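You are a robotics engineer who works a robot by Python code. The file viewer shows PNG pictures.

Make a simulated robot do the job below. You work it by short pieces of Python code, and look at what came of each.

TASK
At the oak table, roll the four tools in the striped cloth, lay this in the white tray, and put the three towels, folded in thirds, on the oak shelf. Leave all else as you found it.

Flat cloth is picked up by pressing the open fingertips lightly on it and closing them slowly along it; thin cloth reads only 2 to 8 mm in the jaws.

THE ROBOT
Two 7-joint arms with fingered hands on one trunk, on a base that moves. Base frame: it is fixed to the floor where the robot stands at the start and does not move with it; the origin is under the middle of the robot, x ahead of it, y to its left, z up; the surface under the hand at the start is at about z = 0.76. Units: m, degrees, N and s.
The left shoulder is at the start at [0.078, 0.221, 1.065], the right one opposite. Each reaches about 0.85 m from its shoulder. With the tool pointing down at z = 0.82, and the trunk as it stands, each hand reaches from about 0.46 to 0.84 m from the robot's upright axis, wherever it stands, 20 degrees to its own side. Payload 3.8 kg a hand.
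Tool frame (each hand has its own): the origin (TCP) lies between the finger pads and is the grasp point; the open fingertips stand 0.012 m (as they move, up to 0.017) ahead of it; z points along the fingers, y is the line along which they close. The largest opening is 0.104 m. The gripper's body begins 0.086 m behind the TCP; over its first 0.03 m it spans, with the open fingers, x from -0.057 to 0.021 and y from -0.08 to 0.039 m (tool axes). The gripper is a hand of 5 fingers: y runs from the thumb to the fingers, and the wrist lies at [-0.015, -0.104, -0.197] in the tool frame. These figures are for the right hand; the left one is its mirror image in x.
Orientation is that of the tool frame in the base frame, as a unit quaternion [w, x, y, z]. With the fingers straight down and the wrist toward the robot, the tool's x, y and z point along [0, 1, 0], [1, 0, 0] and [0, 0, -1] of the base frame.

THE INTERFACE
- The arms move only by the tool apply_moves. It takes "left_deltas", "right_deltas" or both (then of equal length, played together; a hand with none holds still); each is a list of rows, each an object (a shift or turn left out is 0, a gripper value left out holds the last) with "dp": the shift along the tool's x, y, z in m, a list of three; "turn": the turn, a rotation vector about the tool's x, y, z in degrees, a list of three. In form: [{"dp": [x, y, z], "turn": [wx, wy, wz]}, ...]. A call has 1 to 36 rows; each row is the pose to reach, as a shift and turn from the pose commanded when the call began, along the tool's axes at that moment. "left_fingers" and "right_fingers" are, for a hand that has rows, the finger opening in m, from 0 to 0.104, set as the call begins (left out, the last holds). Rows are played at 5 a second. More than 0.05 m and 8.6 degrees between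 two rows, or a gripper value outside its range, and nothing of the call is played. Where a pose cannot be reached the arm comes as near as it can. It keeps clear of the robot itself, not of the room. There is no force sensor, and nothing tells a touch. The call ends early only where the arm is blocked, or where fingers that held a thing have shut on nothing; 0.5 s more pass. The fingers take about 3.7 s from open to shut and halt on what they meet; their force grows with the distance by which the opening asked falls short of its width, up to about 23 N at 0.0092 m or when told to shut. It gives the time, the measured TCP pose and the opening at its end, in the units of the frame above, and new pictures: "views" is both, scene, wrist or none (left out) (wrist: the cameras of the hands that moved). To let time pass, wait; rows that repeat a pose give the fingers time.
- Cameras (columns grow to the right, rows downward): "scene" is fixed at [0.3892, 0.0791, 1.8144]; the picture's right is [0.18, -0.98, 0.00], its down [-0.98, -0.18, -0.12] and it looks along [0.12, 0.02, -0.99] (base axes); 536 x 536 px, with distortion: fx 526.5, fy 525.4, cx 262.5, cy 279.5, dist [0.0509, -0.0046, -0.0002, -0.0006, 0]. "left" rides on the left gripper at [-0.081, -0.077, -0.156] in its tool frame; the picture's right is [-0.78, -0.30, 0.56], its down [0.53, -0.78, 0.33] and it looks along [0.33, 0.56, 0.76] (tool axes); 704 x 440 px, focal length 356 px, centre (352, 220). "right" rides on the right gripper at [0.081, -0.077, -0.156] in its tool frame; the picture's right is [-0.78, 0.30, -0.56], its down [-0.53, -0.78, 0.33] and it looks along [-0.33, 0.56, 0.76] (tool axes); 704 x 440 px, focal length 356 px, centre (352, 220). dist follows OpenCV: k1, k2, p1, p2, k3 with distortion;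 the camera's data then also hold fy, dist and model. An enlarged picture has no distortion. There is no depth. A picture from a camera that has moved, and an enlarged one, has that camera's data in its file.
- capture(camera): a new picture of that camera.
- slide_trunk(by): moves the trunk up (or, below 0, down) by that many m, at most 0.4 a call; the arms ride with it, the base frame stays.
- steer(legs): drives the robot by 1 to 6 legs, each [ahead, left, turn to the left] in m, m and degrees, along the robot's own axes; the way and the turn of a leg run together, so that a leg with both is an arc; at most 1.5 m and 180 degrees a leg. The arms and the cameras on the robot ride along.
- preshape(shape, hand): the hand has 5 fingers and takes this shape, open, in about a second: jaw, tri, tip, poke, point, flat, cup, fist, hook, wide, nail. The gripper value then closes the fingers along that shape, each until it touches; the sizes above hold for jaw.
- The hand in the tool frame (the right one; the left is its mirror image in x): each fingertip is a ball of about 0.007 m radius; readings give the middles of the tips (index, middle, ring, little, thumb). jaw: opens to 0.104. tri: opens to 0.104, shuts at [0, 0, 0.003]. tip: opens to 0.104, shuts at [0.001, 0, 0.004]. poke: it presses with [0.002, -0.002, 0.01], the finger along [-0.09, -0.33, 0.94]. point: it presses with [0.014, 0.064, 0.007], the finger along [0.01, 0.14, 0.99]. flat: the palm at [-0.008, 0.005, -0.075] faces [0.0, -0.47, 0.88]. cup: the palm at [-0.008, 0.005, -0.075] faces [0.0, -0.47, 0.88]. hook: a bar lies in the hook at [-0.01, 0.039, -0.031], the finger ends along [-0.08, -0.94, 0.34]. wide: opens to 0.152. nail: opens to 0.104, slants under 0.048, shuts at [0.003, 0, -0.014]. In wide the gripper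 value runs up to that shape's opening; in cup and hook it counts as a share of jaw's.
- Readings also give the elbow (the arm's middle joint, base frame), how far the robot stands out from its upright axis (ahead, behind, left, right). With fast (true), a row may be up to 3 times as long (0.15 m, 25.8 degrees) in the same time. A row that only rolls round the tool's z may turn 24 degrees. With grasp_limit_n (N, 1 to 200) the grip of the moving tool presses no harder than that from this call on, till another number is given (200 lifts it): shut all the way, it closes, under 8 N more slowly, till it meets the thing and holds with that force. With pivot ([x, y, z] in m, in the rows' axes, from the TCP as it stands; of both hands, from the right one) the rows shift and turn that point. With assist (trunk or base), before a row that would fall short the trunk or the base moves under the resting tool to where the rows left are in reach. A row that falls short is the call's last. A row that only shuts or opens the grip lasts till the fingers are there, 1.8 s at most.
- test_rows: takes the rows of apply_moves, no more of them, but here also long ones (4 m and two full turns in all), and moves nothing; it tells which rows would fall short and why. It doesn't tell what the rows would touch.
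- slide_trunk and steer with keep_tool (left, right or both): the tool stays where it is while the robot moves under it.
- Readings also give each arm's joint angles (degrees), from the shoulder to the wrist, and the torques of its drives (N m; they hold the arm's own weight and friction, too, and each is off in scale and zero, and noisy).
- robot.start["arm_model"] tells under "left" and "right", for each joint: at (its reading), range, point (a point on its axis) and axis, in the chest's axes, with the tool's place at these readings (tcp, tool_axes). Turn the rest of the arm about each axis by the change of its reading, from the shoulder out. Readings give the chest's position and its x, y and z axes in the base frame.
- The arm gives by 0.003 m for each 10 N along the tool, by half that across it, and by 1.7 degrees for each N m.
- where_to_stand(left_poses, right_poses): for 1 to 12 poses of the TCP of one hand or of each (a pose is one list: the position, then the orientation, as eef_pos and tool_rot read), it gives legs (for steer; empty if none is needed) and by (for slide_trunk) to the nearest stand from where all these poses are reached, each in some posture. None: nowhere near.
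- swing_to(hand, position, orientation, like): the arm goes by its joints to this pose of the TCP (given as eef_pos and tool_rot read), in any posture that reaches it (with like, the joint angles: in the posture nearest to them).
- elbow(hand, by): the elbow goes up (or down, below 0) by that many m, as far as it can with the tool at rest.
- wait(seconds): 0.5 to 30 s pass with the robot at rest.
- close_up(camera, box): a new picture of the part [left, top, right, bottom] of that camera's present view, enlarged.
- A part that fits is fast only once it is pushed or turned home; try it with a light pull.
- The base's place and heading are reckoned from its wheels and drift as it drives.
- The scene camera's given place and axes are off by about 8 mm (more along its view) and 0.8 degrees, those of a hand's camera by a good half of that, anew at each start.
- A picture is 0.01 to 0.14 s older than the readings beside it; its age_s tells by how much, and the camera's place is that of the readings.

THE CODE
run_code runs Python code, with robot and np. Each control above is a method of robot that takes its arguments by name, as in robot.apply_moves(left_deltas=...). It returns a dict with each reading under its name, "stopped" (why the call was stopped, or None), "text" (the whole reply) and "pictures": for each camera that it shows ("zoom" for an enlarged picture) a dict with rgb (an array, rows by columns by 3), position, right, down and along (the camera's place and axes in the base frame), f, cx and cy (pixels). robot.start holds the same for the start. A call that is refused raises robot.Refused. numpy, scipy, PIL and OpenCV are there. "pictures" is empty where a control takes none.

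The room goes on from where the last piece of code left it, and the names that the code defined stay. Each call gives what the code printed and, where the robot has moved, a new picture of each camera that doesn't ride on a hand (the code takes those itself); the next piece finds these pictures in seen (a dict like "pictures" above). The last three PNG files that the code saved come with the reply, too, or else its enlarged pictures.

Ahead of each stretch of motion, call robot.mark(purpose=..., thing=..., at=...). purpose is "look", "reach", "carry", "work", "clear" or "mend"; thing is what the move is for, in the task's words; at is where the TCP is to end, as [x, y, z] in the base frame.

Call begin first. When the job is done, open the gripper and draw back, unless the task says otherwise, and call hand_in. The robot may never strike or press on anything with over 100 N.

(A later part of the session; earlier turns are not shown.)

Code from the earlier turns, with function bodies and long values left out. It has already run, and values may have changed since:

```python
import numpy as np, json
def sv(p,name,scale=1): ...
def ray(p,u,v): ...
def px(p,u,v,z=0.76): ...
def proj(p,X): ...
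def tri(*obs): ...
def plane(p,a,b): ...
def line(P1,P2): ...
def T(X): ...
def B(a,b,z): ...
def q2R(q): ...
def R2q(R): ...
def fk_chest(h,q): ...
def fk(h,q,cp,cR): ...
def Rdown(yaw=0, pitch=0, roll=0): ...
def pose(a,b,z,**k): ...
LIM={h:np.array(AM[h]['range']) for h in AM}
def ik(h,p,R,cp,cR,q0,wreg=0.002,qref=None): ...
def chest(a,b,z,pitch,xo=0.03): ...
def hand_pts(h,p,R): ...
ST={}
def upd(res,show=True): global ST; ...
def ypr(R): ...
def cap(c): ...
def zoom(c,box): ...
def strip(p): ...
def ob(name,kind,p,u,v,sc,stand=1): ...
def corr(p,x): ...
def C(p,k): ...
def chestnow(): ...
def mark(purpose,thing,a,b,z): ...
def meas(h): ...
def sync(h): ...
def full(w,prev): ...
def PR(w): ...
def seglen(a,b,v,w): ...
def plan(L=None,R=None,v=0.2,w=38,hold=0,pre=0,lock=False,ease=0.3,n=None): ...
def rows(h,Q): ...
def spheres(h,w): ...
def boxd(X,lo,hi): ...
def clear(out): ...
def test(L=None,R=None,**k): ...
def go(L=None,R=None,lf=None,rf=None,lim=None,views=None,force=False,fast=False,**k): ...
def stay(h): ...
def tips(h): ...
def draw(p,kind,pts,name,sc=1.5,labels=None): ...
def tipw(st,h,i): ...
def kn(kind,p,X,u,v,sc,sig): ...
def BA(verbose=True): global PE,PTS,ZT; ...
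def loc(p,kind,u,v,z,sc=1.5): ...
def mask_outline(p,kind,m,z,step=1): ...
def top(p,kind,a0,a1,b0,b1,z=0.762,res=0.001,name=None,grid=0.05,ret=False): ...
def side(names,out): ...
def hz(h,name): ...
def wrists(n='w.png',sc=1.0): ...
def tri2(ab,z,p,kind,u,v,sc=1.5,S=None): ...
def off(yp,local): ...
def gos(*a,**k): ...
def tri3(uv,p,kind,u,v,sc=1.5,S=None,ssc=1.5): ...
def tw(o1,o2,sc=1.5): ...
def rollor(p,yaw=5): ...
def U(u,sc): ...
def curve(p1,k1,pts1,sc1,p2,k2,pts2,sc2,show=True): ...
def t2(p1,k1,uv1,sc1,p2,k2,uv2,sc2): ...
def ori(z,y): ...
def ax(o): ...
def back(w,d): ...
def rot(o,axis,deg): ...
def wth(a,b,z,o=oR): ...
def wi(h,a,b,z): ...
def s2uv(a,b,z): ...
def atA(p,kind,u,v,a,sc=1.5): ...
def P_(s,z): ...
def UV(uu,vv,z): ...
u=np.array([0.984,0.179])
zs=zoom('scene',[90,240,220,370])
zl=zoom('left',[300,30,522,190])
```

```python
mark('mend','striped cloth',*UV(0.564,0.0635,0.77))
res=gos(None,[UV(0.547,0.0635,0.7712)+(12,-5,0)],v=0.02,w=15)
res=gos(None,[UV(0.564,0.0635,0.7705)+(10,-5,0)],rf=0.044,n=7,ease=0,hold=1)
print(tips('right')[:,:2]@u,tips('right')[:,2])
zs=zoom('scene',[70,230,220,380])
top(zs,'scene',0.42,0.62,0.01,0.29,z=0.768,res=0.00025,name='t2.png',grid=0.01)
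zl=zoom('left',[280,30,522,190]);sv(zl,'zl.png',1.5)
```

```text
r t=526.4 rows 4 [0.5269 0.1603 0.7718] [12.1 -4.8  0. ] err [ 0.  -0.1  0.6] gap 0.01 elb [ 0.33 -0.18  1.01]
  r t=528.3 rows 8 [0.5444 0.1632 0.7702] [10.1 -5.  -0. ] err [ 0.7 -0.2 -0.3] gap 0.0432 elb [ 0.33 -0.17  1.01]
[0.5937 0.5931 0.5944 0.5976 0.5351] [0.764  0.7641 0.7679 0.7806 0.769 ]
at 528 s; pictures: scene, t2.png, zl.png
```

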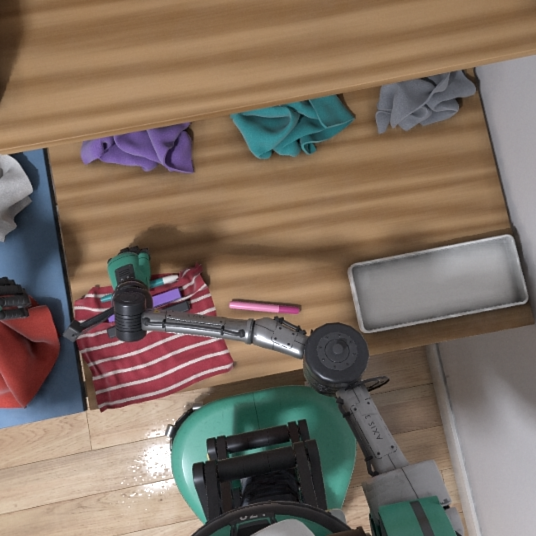

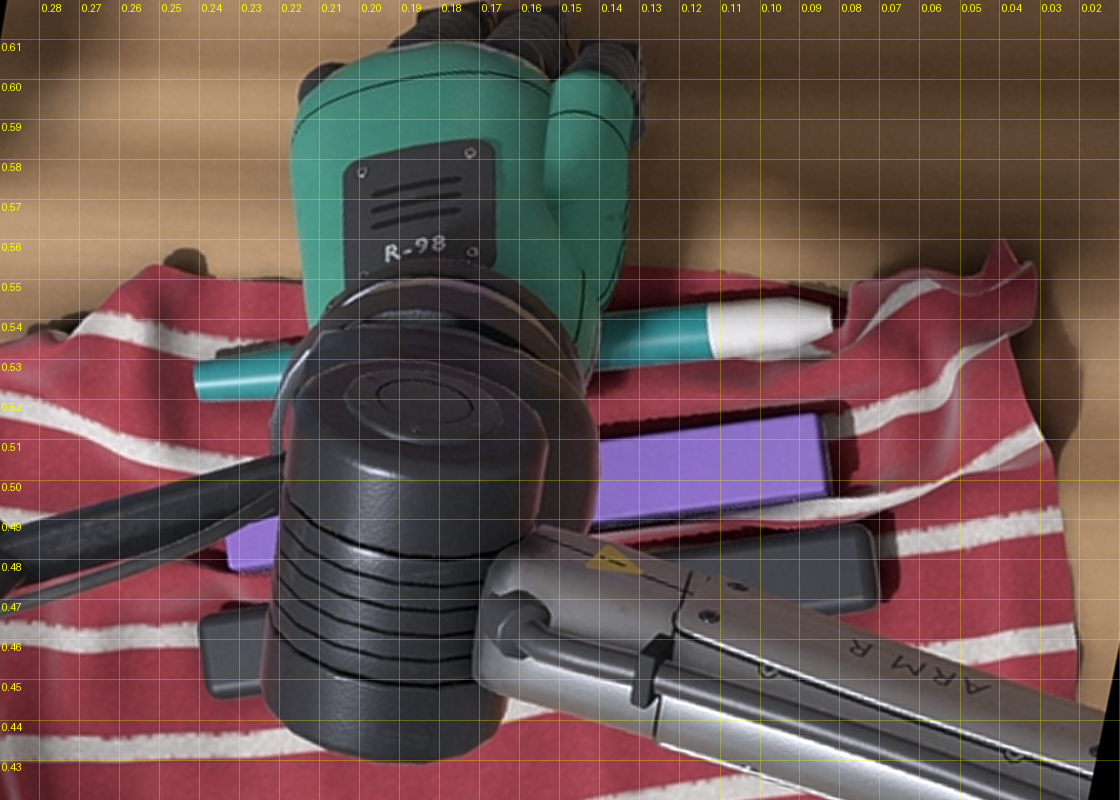

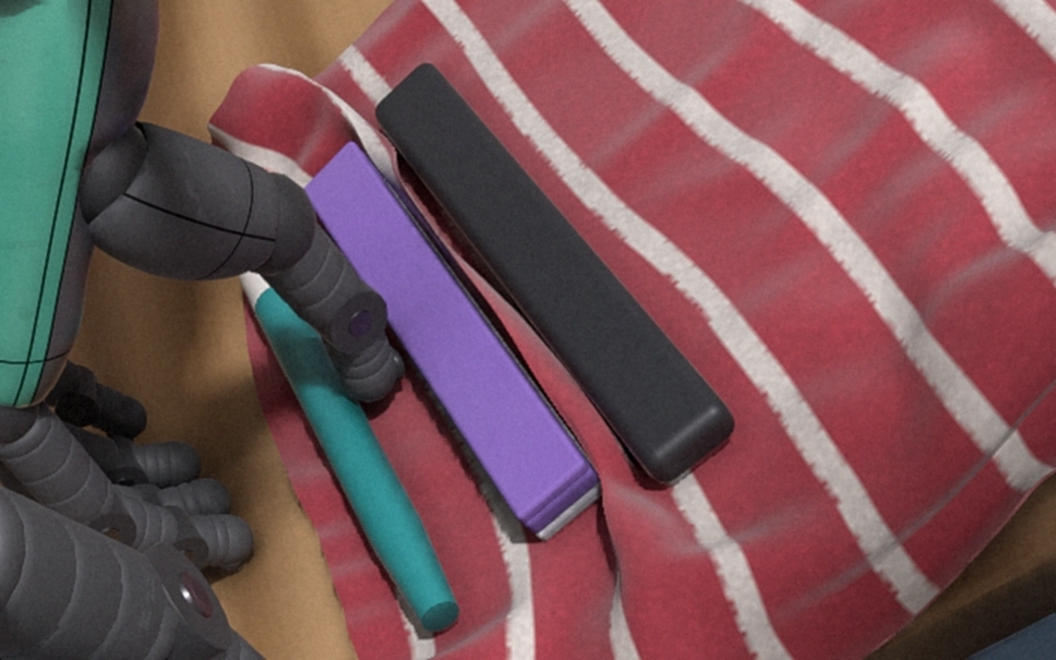

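```python
res=gos(None,[UV(0.557,0.0635,0.7745)+(10,-4,0),UV(0.549,0.0635,0.774)],rf=0.015,n=6,ease=0,hold=1)
print(tips('right')[:,:2]@u,tips('right')[:,2])
res=gos(None,[UV(0.549,0.0635,0.7672)],v=0.02)
print(tips('right')[:,:2]@u,tips('right')[:,2])
zl=zoom('left',[280,30,522,190]);sv(zl,'zl0.png',1.5)
```

```text
r t=530.2 rows 7 [0.5297 0.1599 0.7738] [10.2 -4.   0. ] err [ 0.8 -0.9 -0.2] gap 0.0152 elb [ 0.33 -0.18  1.01]
[0.5634 0.5645 0.5647 0.5677 0.5349] [0.7697 0.7702 0.7731 0.7849 0.7722]
  r t=531.1 rows 4 [0.5295 0.1606 0.7691] [10.2 -3.9  0.1] err [ 0.7 -0.2  1.9] gap 0.016 elb [ 0.33 -0.18  1.01]
[0.5643 0.5645 0.5647 0.5677 0.5335] [0.7639 0.7655 0.7684 0.7802 0.7668]
at 531 s; pictures: scene, zl0.png
```

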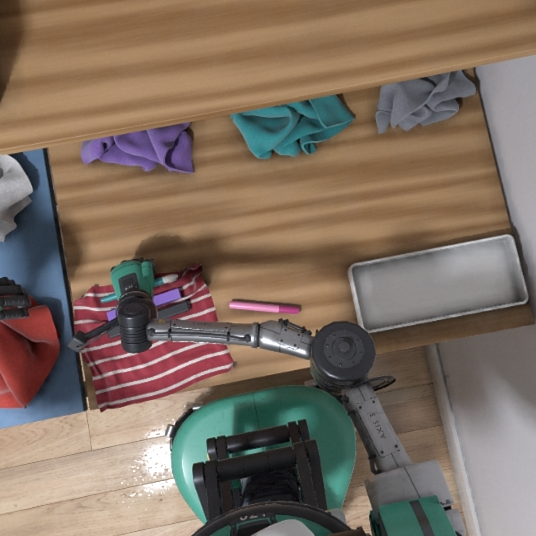

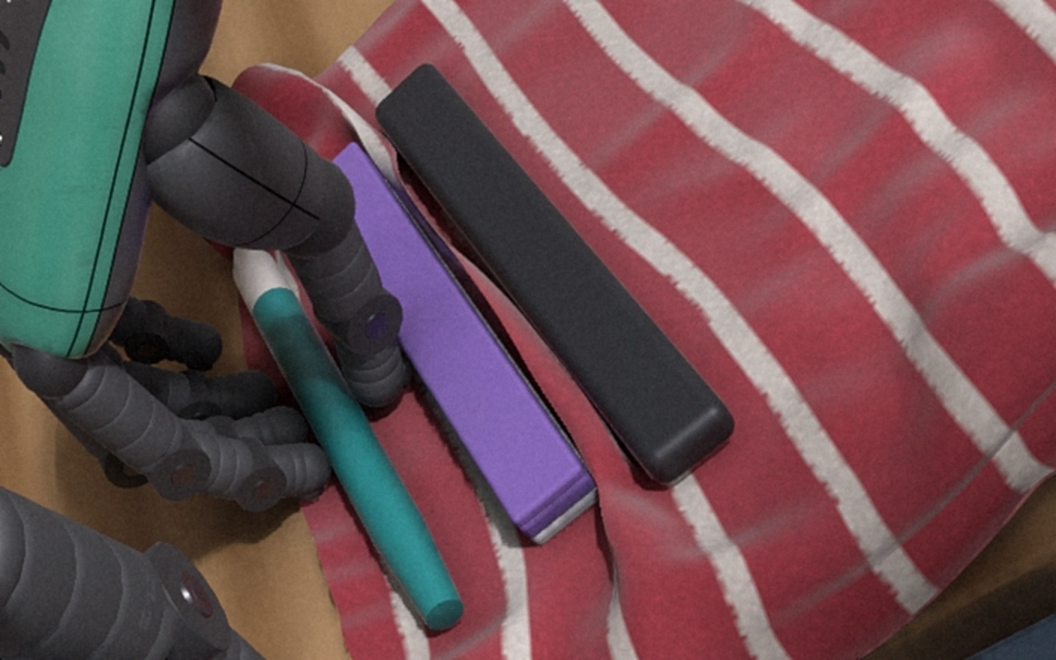

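```python
res=gos(None,[UV(0.565,0.0635,0.7675)],rf=0.048,n=6,ease=0,hold=1)
print(tips('right')[:,:2]@u,tips('right')[:,2])
zs=zoom('scene',[70,230,220,380])
top(zs,'scene',0.42,0.62,0.01,0.29,z=0.768,res=0.00025,name='t2.png',grid=0.01)
zl=zoom('left',[280,30,522,190]);sv(zl,'zl.png',1.5)
```

```text
r t=533.0 rows 7 [0.5451 0.1639 0.7697] [10.2 -3.5  0.1] err [0.6 0.2 2.2] gap 0.0492 elb [ 0.33 -0.17  1.01]
[0.5978 0.5963 0.5976 0.5997 0.5328] [0.7641 0.7635 0.7674 0.7799 0.7684]
at 533 s; pictures: scene, t2.png, zl.png
```

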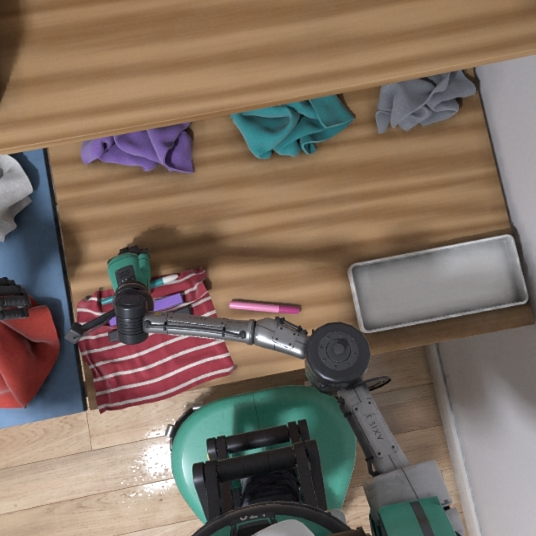

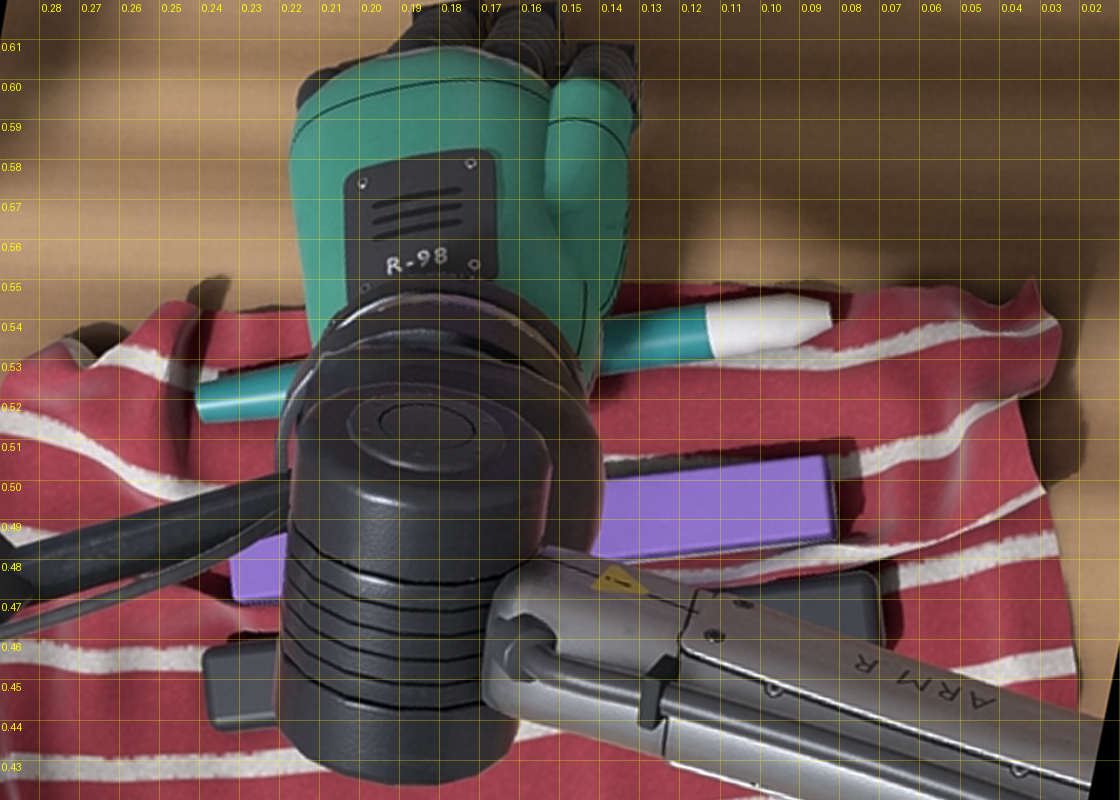

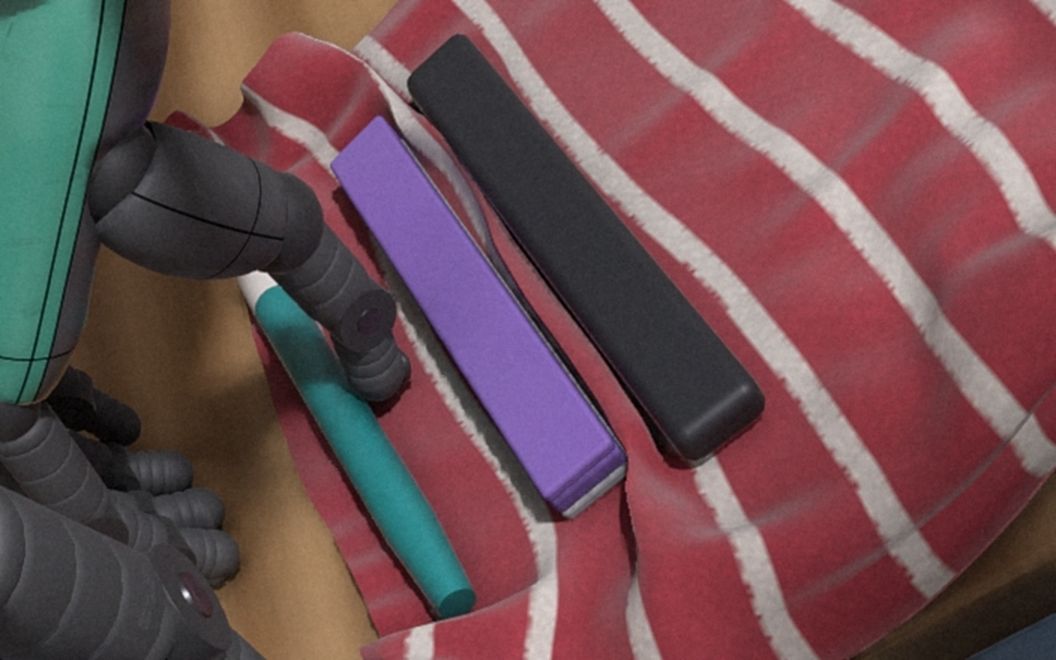

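```python
mark('reach','teal pen',*UV(0.55,0.061,0.772))
res=gos(None,[UV(0.565,0.063,0.7735)+(12,0,0)],v=0.03)
res=gos(None,[UV(0.551,0.061,0.7718)+(15,0,0)],rf=0.0,lim=8,n=8,ease=0,hold=3)
print(np.array(ST['right_fingertips']))
zl=zoom('left',[280,30,522,190]);sv(zl,'zl0.png',1.5)
if ST['right_finger_gap']>0.006:
    mark('carry','teal pen',0.52,-0.085,0.771)
    res=gos(None,[UV(0.552,0.06,0.795),(0.53,0.02,0.805,8,0,0),(0.52,-0.08,0.79,2,0,0),(0.52,-0.085,0.7712,2,0,0)],v=0.14)
    zs=zoom('scene',[60,220,240,400])
    top(zs,'scene',0.38,0.62,0.0,0.32,z=0.765,res=0.0003,name='t2.png',grid=0.01)
    zr=zoom('right',[160,150,480,350]);sv(zr,'zr.png',1.5)
```

```text
r t=533.9 rows 3 [0.545  0.1629 0.7733] [12.   0.2 -0.1] err [ 0.3 -0.2 -0.2] gap 0.0484 elb [ 0.33 -0.18  1.01]
  r t=536.2 rows 11 [0.5314 0.1582 0.7719] [15.1  0.2 -0.2] err [ 0.1 -0.4  0.1] gap 0.0064 elb [ 0.33 -0.19  1.01]
[[ 0.0053  0.0107  0.0052]
 [-0.0109  0.0071  0.0032]
 [-0.0286  0.0038  0.0002]
 [-0.0429  0.0054 -0.0116]
 [ 0.0001 -0.0156  0.003 ]]
  r t=539.1 rows 12 [ 0.5205 -0.0852  0.774 ] [ 2.2  0.1 -0.2] err [ 0.5 -0.2  2.8] gap 0.0064 elb [ 0.28 -0.4   1.02]
at 539 s; pictures: scene, zl0.png, t2.png, zr.png
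```

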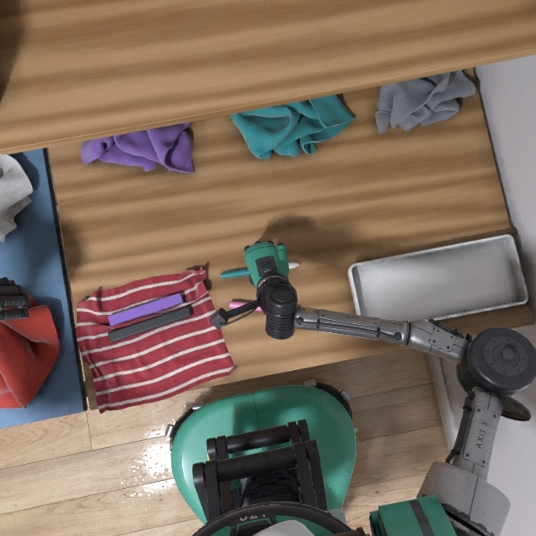

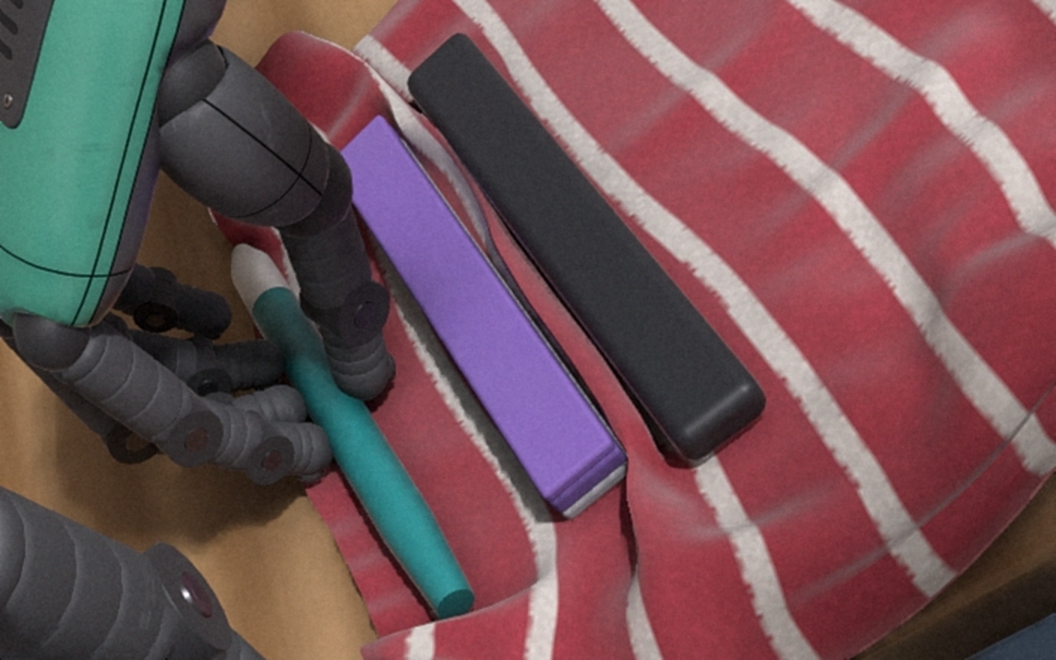

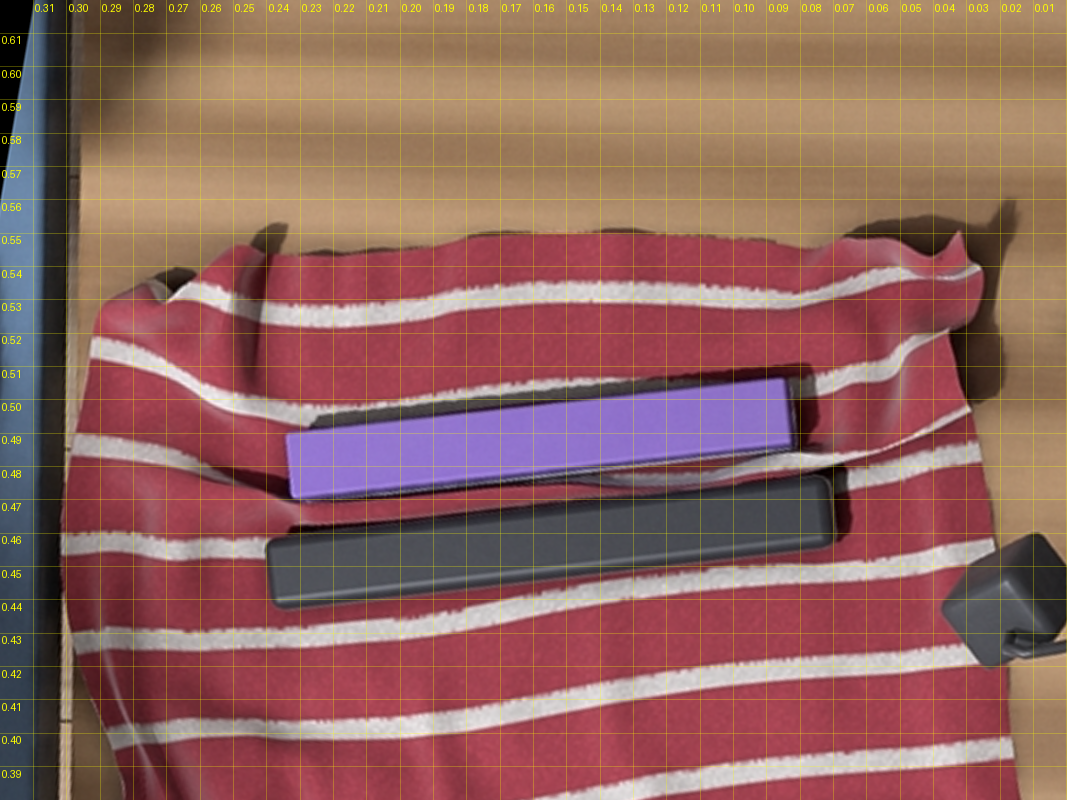

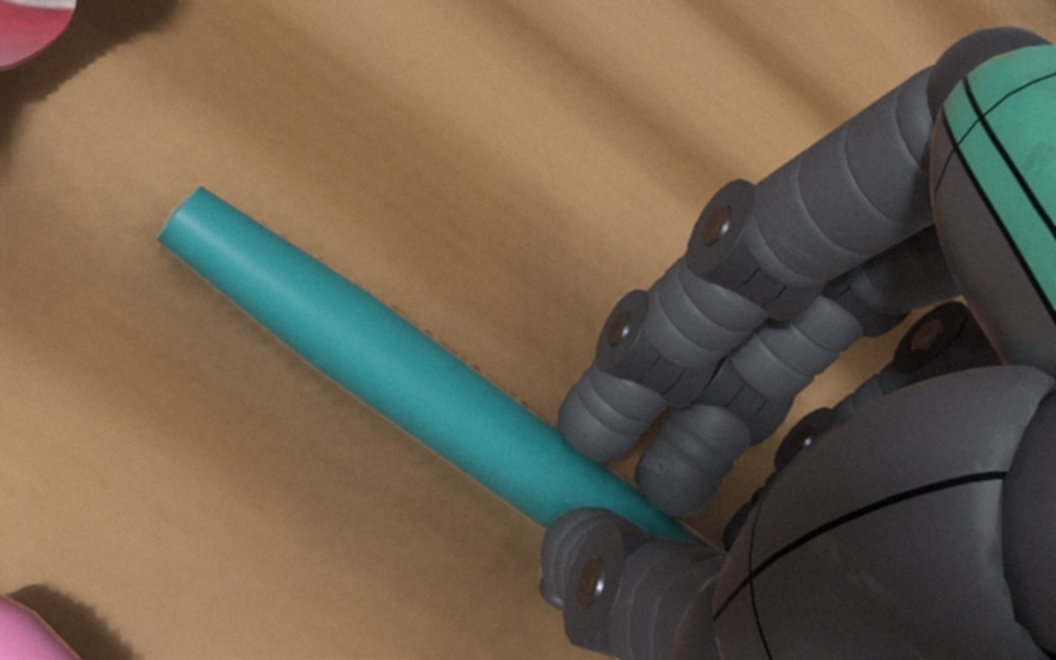

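```python
res=gos(None,[(0.52,-0.085,0.7738)],n=1)
res=gos(None,stay('right'),rf=0.03,n=1)
L1=[(0.53,0.22,0.83,-86,0.8,0),(0.5315,0.168,0.80),(0.5315,0.168,0.7725)]
R1=[(0.52,-0.085,0.80),(0.49,-0.10,0.85,8,0,0)]
L2=[(0.611,0.172,0.7725)]
t=test(L1+L2,R1)
mark('mend','striped cloth',0.611,0.172,0.7725)
if 'every row' in t['text']:
    res=gos(L1,R1,lf=0.092,v=0.12)
    print(tips('left'))
    res=gos(L2,None,v=0.05)
    print(tips('left'))
    zs=zoom('scene',[40,200,260,420])
    top(zs,'scene',0.32,0.68,-0.02,0.34,z=0.765,res=0.0004,name='t2.png',grid=0.01)
    pr=cap('right');sv(pr,'r.png',1.5)
```

```text
r t=539.5 rows 1 [ 0.5204 -0.0853  0.7747] [ 2.3 -0.1 -0.2] err [ 0.4 -0.3  0.9] gap 0.0044 elb [ 0.28 -0.4   1.02]
  r t=541.0 rows 1 [ 0.5207 -0.086   0.7739] [ 2.2 -0.1 -0.2] err [ 0.7 -1.   0.1] gap 0.0292 elb [ 0.28 -0.4   1.02]
10 rows {'shelf': 0.035, 'wall': 0.256, 'hands': 0.149}
left hand would fall short: row 9, 10 (row 9: joint 1, 2, 5 at its end (1 is at the shoulder); short by 0.022 m and 0.0 degrees; another posture of the arm reaches the last pose; with assist the robot looks for a place from which the rows are in reach)
left fingertips at the last pose, as now bent (base frame): [[0.514, 0.351, 0.771], [0.529, 0.358, 0.771], [0.545, 0.364, 0.775], [0.559, 0.37, 0.787], [0.494, 0.408, 0.771]]
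right fingertips at the last pose, as now bent (base frame): [[0.51, 0.1, 0.847], [0.518, 0.085, 0.847], [0.526, 0.071, 0.85], [0.536, 0.058, 0.863], [0.473, 0.072, 0.847]]
at 541 s; pictures: scene
```

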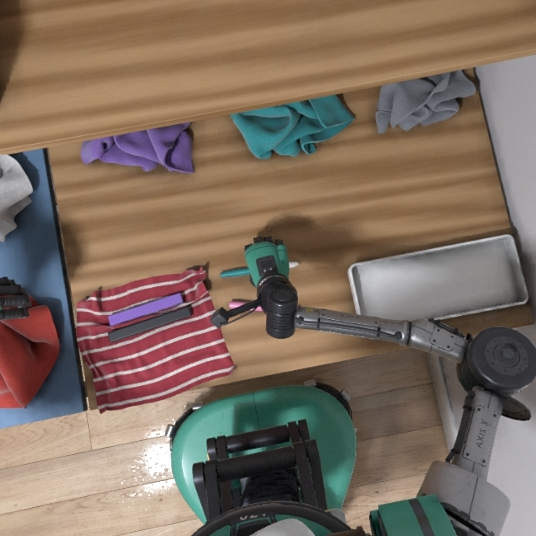

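```python
print(ST['left_joint angles'],ST['right_joint angles']);print(LIM['left'])
for w in [(0.53,0.22,0.86,-86,0.8,0),(0.5315,0.168,0.7725,-86,0,0),(0.611,0.172,0.7725,-86,0,0),(0.62,0.25,0.7725,-86,0,0),(0.37,0.23,0.7725,-86,0,0)]:
    p_,R_=PR(w)
    for seed in ([34,31,-44,103,14,-74,47],[60,50,-40,80,80,-70,0],ST['left_joint angles']):
        q,e,m,P=ik('left',p_,R_,*chestnow(),seed);print(w[:3],q.round(0),round(e,4),round(m,1),T(P[3]).round(2))
```

```text
[-52.7, 115.9, 46.2, 74.2, 145.3, -72.9, -92.5] [78.2, 42.5, -89.2, 111.1, 33.5, -70.9, 75.8]
[[ -66.  170.]
 [ -23.  147.]
 [-147.  147.]
 [   2.  144.]
 [-164.  164.]
 [-115.  115.]
 [-172.  172.]]
(0.53, 0.22, 0.86) [ 61.  51. -44.  87.  99. -83. -61.] 0.0 32.2 [0.23 0.44 1.  ]
(0.53, 0.22, 0.86) [ 61.  51. -44.  87.  99. -83. -61.] 0.0 32.2 [0.23 0.44 1.  ]
(0.53, 0.22, 0.86) [-57. 126.  50.  87. 145. -55. -79.] 0.0 8.5 [0.25 0.44 1.17]
(0.5315, 0.168, 0.7725) [ 54.  43. -45.  84.  89. -76. -61.] 0.0 39.2 [0.24 0.4  0.96]
(0.5315, 0.168, 0.7725) [ 54.  43. -45.  84.  89. -76. -61.] 0.0 39.2 [0.24 0.4  0.96]
(0.5315, 0.168, 0.7725) [-66. 137.  46.  84. 151. -42. -84.] 0.0044 0.0 [0.29 0.4  1.15]
(0.611, 0.172, 0.7725) [ 65.  27. -43.  56.  84. -81. -74.] 0.0 33.6 [0.29 0.34 0.97]
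(0.611, 0.172, 0.7725) [ 65.  27. -43.  56.  84. -81. -74.] 0.0 33.6 [0.29 0.34 0.97]
(0.611, 0.172, 0.7725) [-66. 147.  45.  58. 164. -53. -93.] 0.1191 0.0 [0.32 0.36 1.15]
(0.62, 0.25, 0.7725) [ 68.  29. -39.  44.  84. -86. -85.] 0.0 28.7 [0.3  0.35 0.99]
(0.62, 0.25, 0.7725) [ 68.  29. -39.  44.  84. -86. -85.] 0.0 28.7 [0.3  0.35 0.99]
(0.62, 0.25, 0.7725) [ -66.  147.   44.   48.  164.  -62. -100.] 0.147 0.0 [0.32 0.36 1.15]
(0.37, 0.23, 0.7725) [ 18.  77. -27. 120. 101. -59. -62.] 0.0 24.2 [0.1  0.5  1.03]
(0.37, 0.23, 0.7725) [ 16.  76. -25. 120. 101. -60. -62.] 0.0 24.2 [0.1  0.5  1.03]
(0.37, 0.23, 0.7725) [-41. 106.  21. 120. 126. -38. -74.] 0.0 24.2 [0.15 0.5  1.15]
at 541 s; pictures: none, as the robot has not moved
```

```python
def swingcheck(h,w,seed):
    p_,R_=PR(w);q,e,m,P=ik(h,p_,R_,*chestnow(),seed)
    q0=np.array(ST[h+'_joint angles'])
    for s in np.linspace(0,1,9):
        pp,RR,P,A=fk(h,q0+s*(q-q0),*chestnow());print(T(pp).round(2),np.round(ypr(RR)),'elb',T(P[3]).round(2),'wr',T(P[5]).round(2))
    return p_,R_,q
def swing(h,p_,R_,q):
    res=robot.swing_to(hand=h,position=[float(x) for x in p_],orientation=[float(x) for x in R2q(R_)],like=[float(x) for x in q]);upd(res);sync(h);print(res['stopped']);return res
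sw=swingcheck('left',(0.50,0.25,0.885,-86,0.8,0),[60,50,-40,80,80,-70,0])
```

```text
[0.52 0.38 0.89] [-85.   0.   0.] elb [0.2  0.47 1.16] wr [0.52 0.48 1.08]
[0.49 0.44 0.9 ] [-78.  -3.   0.] elb [0.16 0.49 1.17] wr [0.49 0.53 1.11]
[0.46 0.47 0.9 ] [-72.  -4.  -0.] elb [0.13 0.5  1.15] wr [0.45 0.56 1.11]
[0.44 0.48 0.89] [-68.  -3.  -2.] elb [0.1  0.51 1.13] wr [0.42 0.58 1.09]
[0.43 0.47 0.87] [-67.  -1.  -4.] elb [0.09 0.51 1.1 ] wr [0.41 0.57 1.07]
[0.44 0.43 0.86] [-68.   2.  -5.] elb [0.1  0.51 1.06] wr [0.43 0.55 1.05]
[0.46 0.38 0.85] [-73.   3.  -5.] elb [0.12 0.5  1.03] wr [0.45 0.5  1.04]
[0.48 0.32 0.86] [-79.   3.  -4.] elb [0.16 0.48 1.02] wr [0.48 0.44 1.05]
[0.5  0.25 0.89] [-86.   1.   0.] elb [0.2  0.46 1.02] wr [0.51 0.36 1.08]
at 541 s; pictures: none, as the robot has not moved
```

```python
p_,R_=PR((0.51,0.24,0.92,-86,0.8,0));q=ik('left',p_,R_,*chestnow(),[60,50,-40,80,80,-70,0])[0]
swing('left',p_,R_,q)
L1=[(0.53,0.175,0.82,-86,0.8,0),(0.5315,0.168,0.795),(0.5315,0.168,0.7725)]
t=test(L1+L2,R1)
if 'every row' in t['text']:
    res=gos(L1,R1,lf=0.092,v=0.09)
    print(tips('left'))
    res=gos(L2,None,v=0.05)
    print(tips('left'))
    zs=zoom('scene',[40,200,260,420])
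    top(zs,'scene',0.32,0.68,-0.02,0.34,z=0.765,res=0.0004,name='t2.png',grid=0.01)
    pr=cap('right');sv(pr,'r.png',1.5)
```

```text
t 545.0 stopped None
  left T [0.5098 0.2394 0.9196] ypr [-85.9   0.4  -0.2] gap 0.0444 q [64.4, 56.9, -41.0, 92.7, 103.5, -87.7, -56.5] elb [0.22 0.45 1.03]
  right T [ 0.521  -0.086   0.7739] ypr [ 2.2 -0.1 -0.2] gap 0.0296 q [78.9, 42.5, -90.0, 111.2, 33.7, -70.6, 76.2] elb [ 0.28 -0.4   1.03]
None
8 rows {'shelf': 0.035, 'wall': 0.256, 'hands': 0.129}
every row is in reach
left fingertips at the last pose, as now bent (base frame): [[0.516, 0.351, 0.77], [0.531, 0.359, 0.77], [0.547, 0.365, 0.774], [0.561, 0.371, 0.787], [0.495, 0.409, 0.77]]
right fingertips at the last pose, as now bent (base frame): [[0.51, 0.1, 0.847], [0.518, 0.085, 0.847], [0.526, 0.071, 0.85], [0.535, 0.058, 0.863], [0.473, 0.072, 0.847]]
  l t=547.6 rows 11 [0.5327 0.1669 0.7743] [-86.2   0.9   0.3] err [ 1.2 -1.1  1.8] gap 0.0916 elb [0.24 0.41 0.97]
  r t=547.6 rows 11 [ 0.4901 -0.1004  0.8502] [ 7.9  0.5 -0.2] err [ 0.1 -0.4  0.2] gap 0.0296 elb [ 0.26 -0.43  1.06]
[[0.5297 0.1147 0.7701]
 [0.5467 0.1155 0.7709]
 [0.5643 0.1151 0.7742]
 [0.5792 0.1181 0.7915]
 [0.5294 0.2217 0.7709]]
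  l t=550.1 rows 10 [0.612  0.1709 0.7746] [-86.2   0.9   0.2] err [ 1.  -1.1  2.1] gap 0.0896 elb [0.3  0.35 0.98]
[[0.61   0.1185 0.7717]
 [0.626  0.1196 0.7711]
 [0.6432 0.1217 0.7744]
 [0.657  0.1256 0.79  ]
 [0.6069 0.2236 0.7716]]
at 550 s; pictures: scene, t2.png, r.png
```

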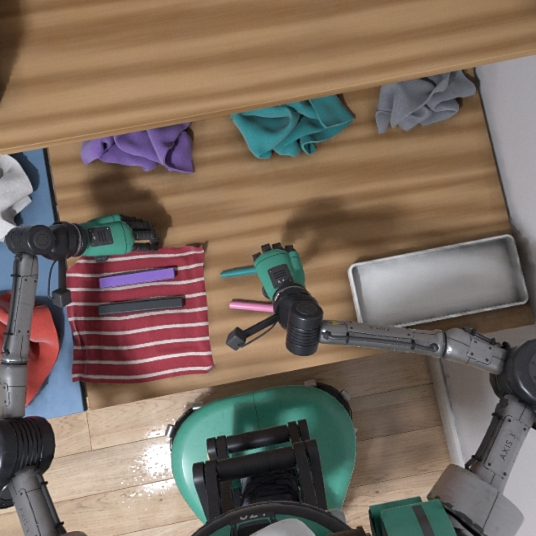

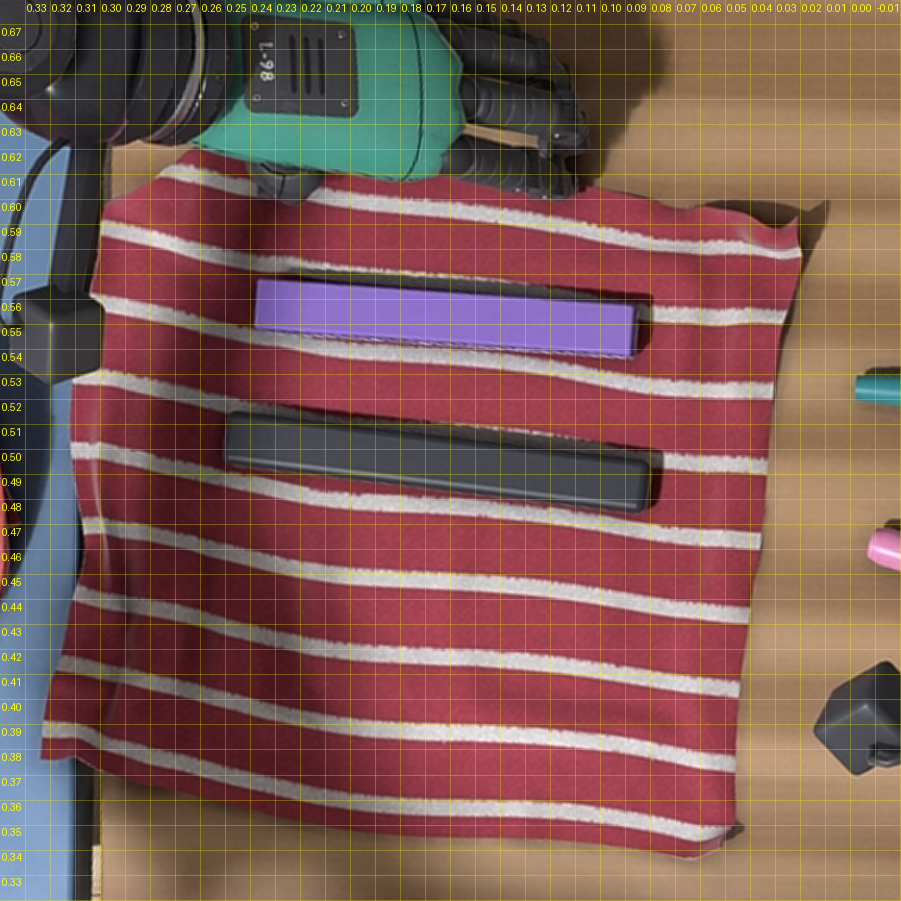

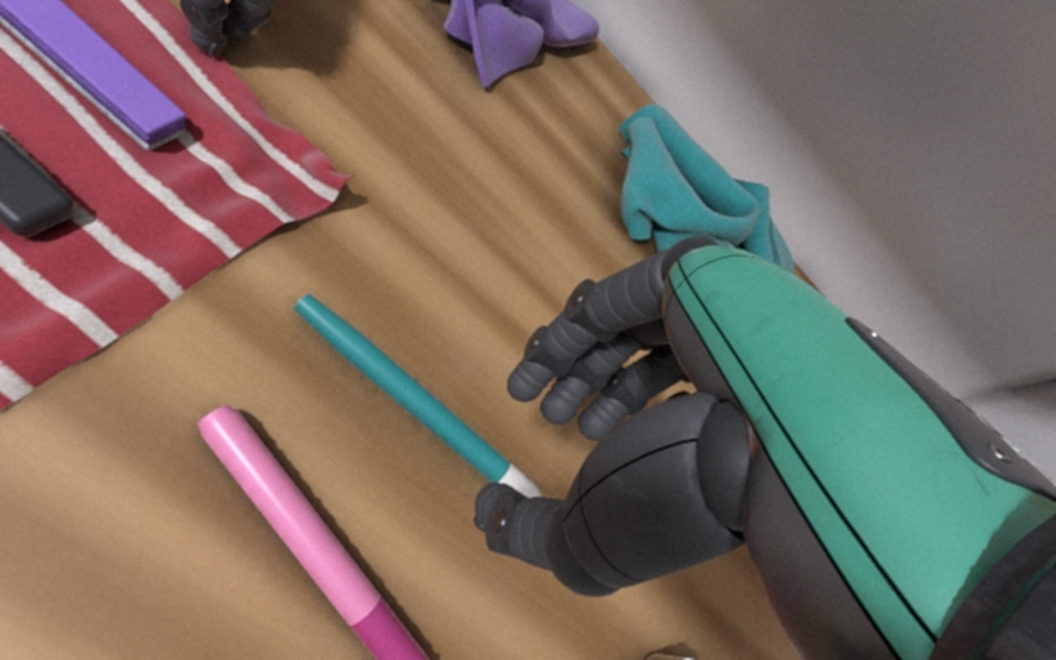

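```python
L1=[(0.608,0.175,0.81),(0.585,0.27,0.86),(0.57,0.365,0.88,-85,0,0)]
R1=[(0.50,-0.06,0.85,6,0,0),(0.53,0.04,0.84,3,0,0),(0.562,0.1605,0.80,0,0,0)]
R2=[(0.561,0.1625,0.7725,-2,0,0),(0.5495,0.1635,0.7725,-4,0,0)]
t=test(L1,R1);t_=test(None,R1+R2)
mark('reach','purple bar',0.5595,0.162,0.7705)
if 'every row' in t['text'] and 'every row' in t_['text']:
    res=gos(L1,R1,lf=0.046,rf=0.06,v=0.15)
    res=gos(None,R2,v=0.03)
    print(tips('right'),ST['left_joint angles'])
    zs=zoom('scene',[70,220,220,370])
    top(zs,'scene',0.45,0.63,0.04,0.29,z=0.772,res=0.00025,name='t2.png',grid=0.01)
    pl=cap('left');sv(pl,'l.png',1.5)
```

```text
9 rows {'shelf': 0.032, 'wall': 0.257, 'hands': 0.069}
every row is in reach
left fingertips at the last pose, as now bent (base frame): [[0.418, 0.497, 0.876], [0.433, 0.504, 0.876], [0.449, 0.511, 0.879], [0.46, 0.52, 0.896], [0.376, 0.596, 0.876]]
right fingertips at the last pose, as now bent (base frame): [[0.484, 0.366, 0.796], [0.491, 0.35, 0.796], [0.496, 0.335, 0.799], [0.504, 0.321, 0.812], [0.445, 0.344, 0.797]]
10 rows {'shelf': 0.182, 'wall': 0.288, 'hands': -0.034}
every row is in reach
right fingertips at the last pose, as now bent (base frame): [[0.473, 0.363, 0.769], [0.478, 0.347, 0.769], [0.482, 0.332, 0.772], [0.489, 0.317, 0.785], [0.431, 0.344, 0.77]]
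  l t=553.0 rows 11 [0.5708 0.365  0.8796] [-85.2   0.4   0.3] err [ 0.8 -0.  -0.4] gap 0.0464 elb [0.25 0.43 1.03]
  r t=553.0 rows 11 [0.5624 0.16   0.7999] [ 0.1 -0.   0. ] err [ 0.4 -0.5 -0.1] gap 0.0592 elb [ 0.34 -0.16  1.03]
  r t=555.1 rows 9 [0.5498 0.1632 0.772 ] [-3.9 -0.   0. ] err [ 0.3 -0.3 -0.5] gap 0.0592 elb [ 0.33 -0.15  1.01]
[[0.5861 0.167  0.768 ]
 [0.586  0.15   0.7678]
 [0.5865 0.1342 0.7713]
 [0.5857 0.1181 0.7839]
 [0.5117 0.1654 0.7688]] [71.9, 50.2, -42.5, 57.5, 98.9, -96.4, -82.3]
at 555 s; pictures: scene, t2.png, l.png
```

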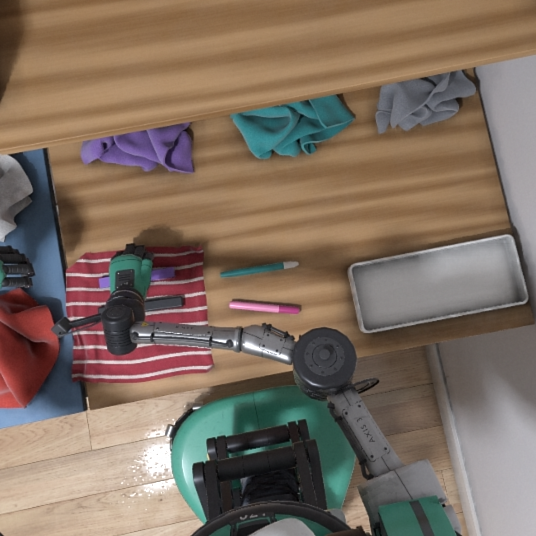

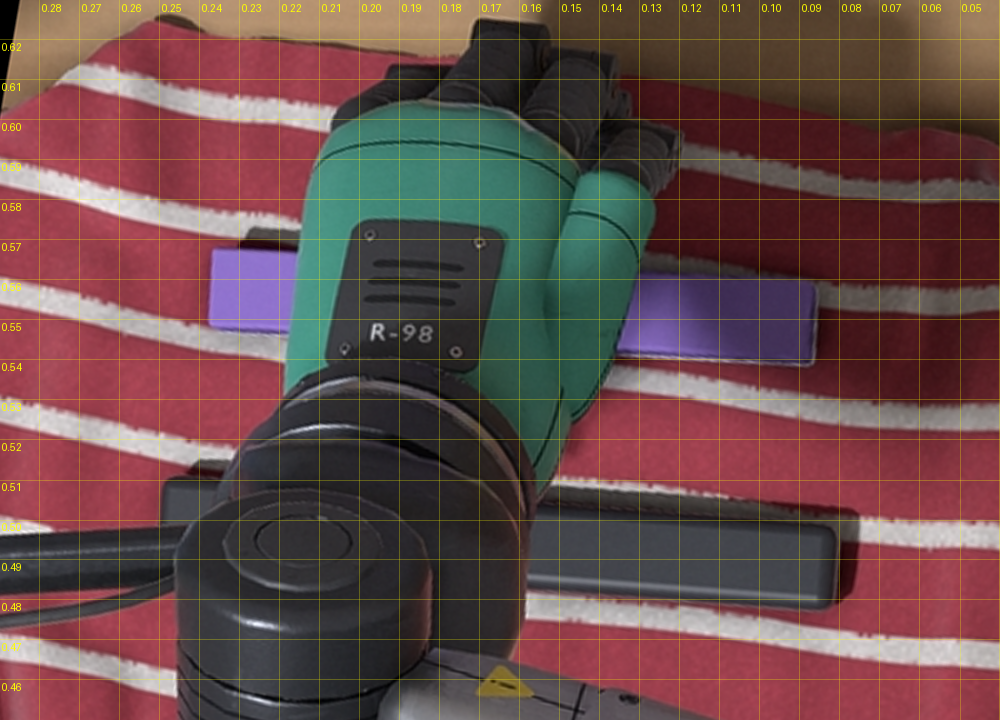

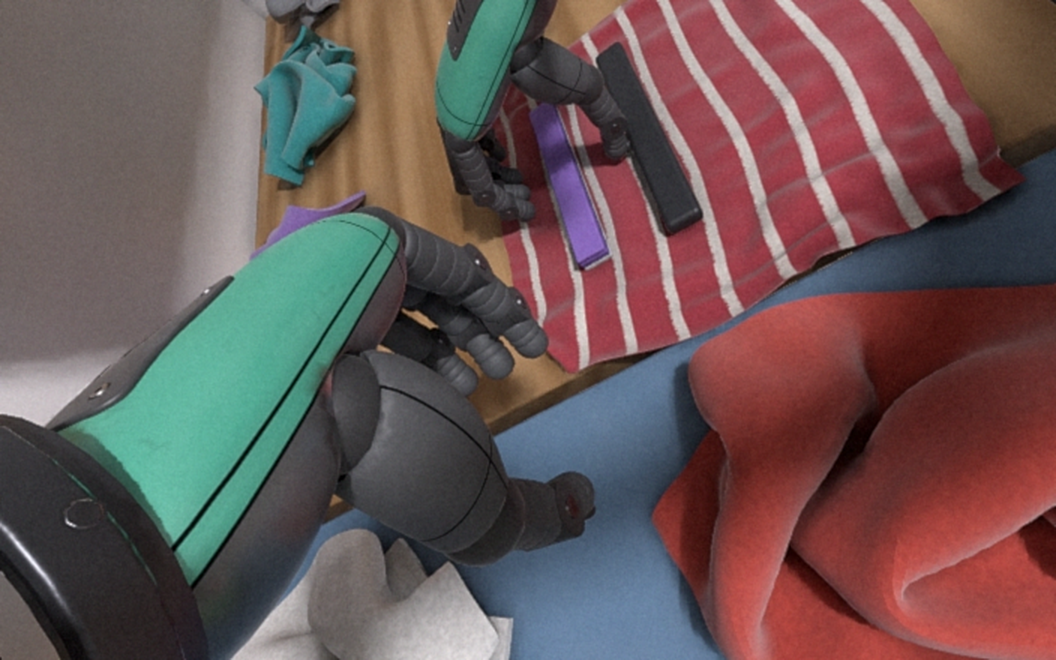

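```python
res=gos(None,[(0.5505,0.160,0.7708,1,0.5,0)],rf=0.0,lim=9,n=3,hold=7)
print(np.array(ST['right_fingertips']))
mark('carry','purple bar',0.5155,0.161,0.783)
res=gos(None,[(0.549,0.160,0.784),(0.52,0.161,0.786,0.5,0,0)],v=0.05)
print(tips('right'))
zs=zoom('scene',[70,220,220,370])
top(zs,'scene',0.45,0.63,0.04,0.29,z=0.778,res=0.00025,name='t2.png',grid=0.01)
zl=zoom('left',[280,10,520,180]);sv(zl,'zl.png',1.5)
zr=zoom('right',[160,150,480,350]);sv(zr,'zr.png',1.5)
```

```text
r t=557.6 rows 10 [0.5507 0.1593 0.7704] [ 1.2  0.8 -0.2] err [ 0.2 -0.7 -0.4] gap 0.0112 elb [ 0.33 -0.16  1.01]
[[ 0.0058  0.0151  0.0042]
 [-0.0116  0.013   0.0039]
 [-0.027   0.0089  0.0011]
 [-0.0418  0.0091 -0.0123]
 [ 0.0014 -0.0154  0.0025]]
  r t=559.1 rows 6 [0.5208 0.161  0.7854] [0.7 0.4 0. ] err [ 0.8 -0.  -0.6] gap 0.0112 elb [ 0.33 -0.17  1.02]
[[0.5343 0.1658 0.7812]
 [0.5319 0.1494 0.7807]
 [0.5299 0.133  0.7852]
 [0.5303 0.1193 0.7978]
 [0.5054 0.1622 0.7828]]
at 559 s; pictures: scene, t2.png, zl.png, zr.png
```

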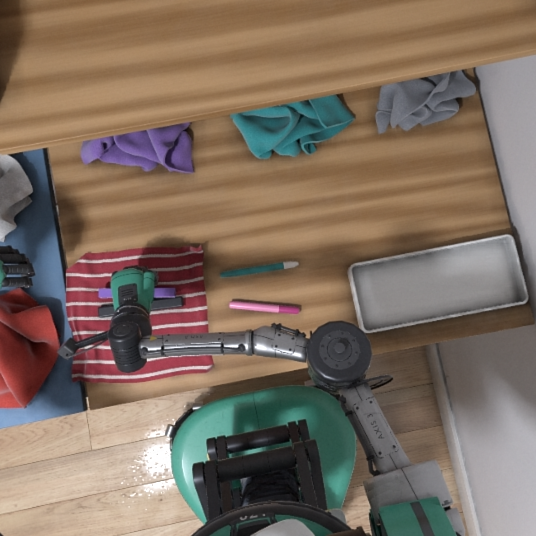

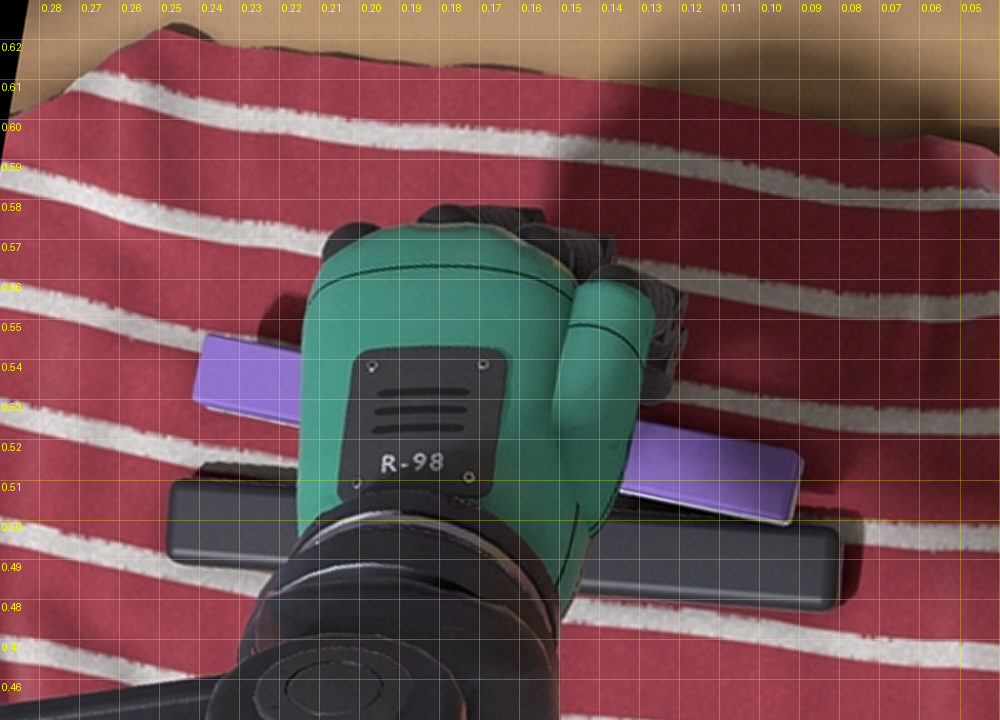

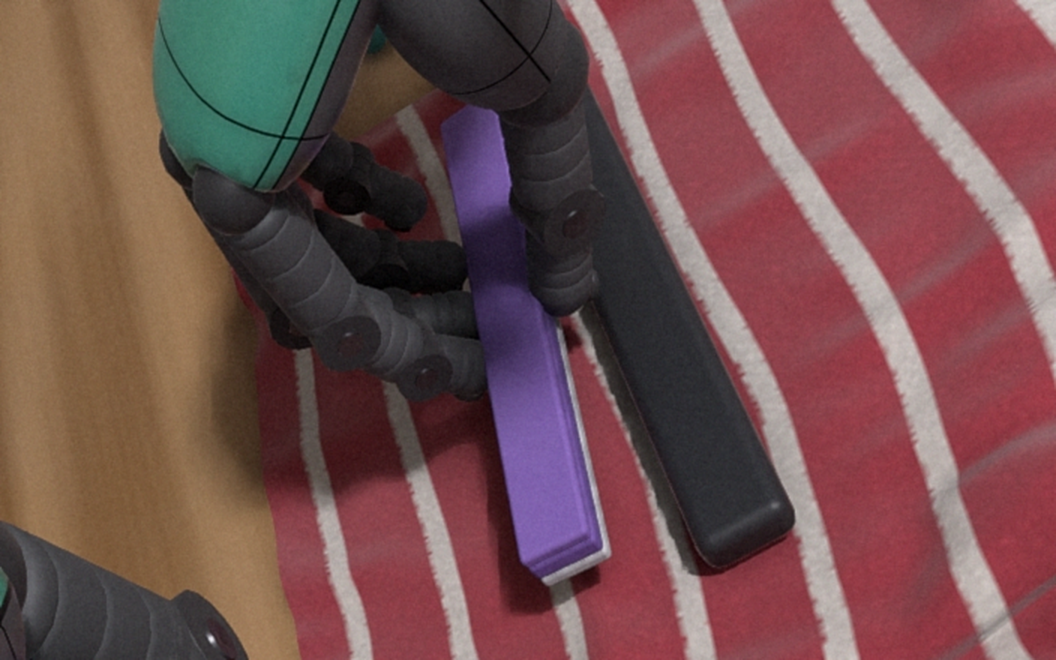

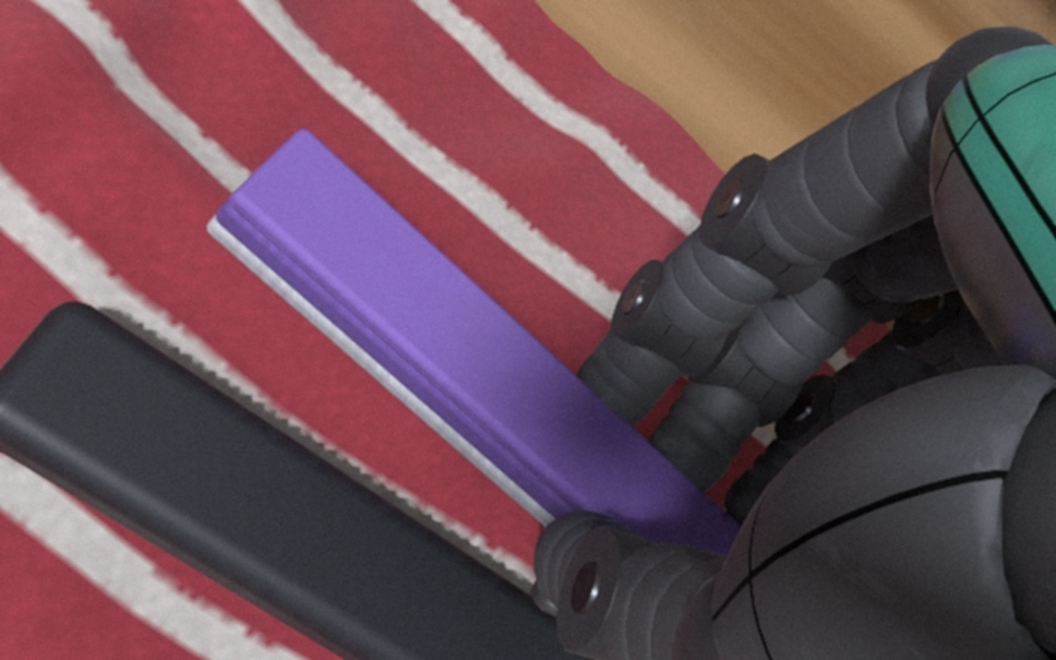

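```python
res=gos(None,[(0.5138,0.161,0.7838,7.7,0,0)],v=0.02,w=15)
zs=zoom('scene',[70,220,220,370])
top(zs,'scene',0.45,0.63,0.04,0.29,z=0.776,res=0.00025,name='t2.png',grid=0.01)
zl=zoom('left',[280,10,520,180]);sv(zl,'zl.png',1.5)
zt=zoom('scene',[210,240,320,350])
top(zt,'scene',0.39,0.57,-0.19,0.03,z=0.768,res=0.0002,name='t.png',grid=0.01)
```

```text
r t=560.4 rows 4 [0.5143 0.1609 0.7833] [ 8.   0.3 -0.1] err [ 0.5 -0.1 -0.5] gap 0.0112 elb [ 0.33 -0.19  1.01]
at 560 s; pictures: scene, t2.png, zl.png, t.png
```

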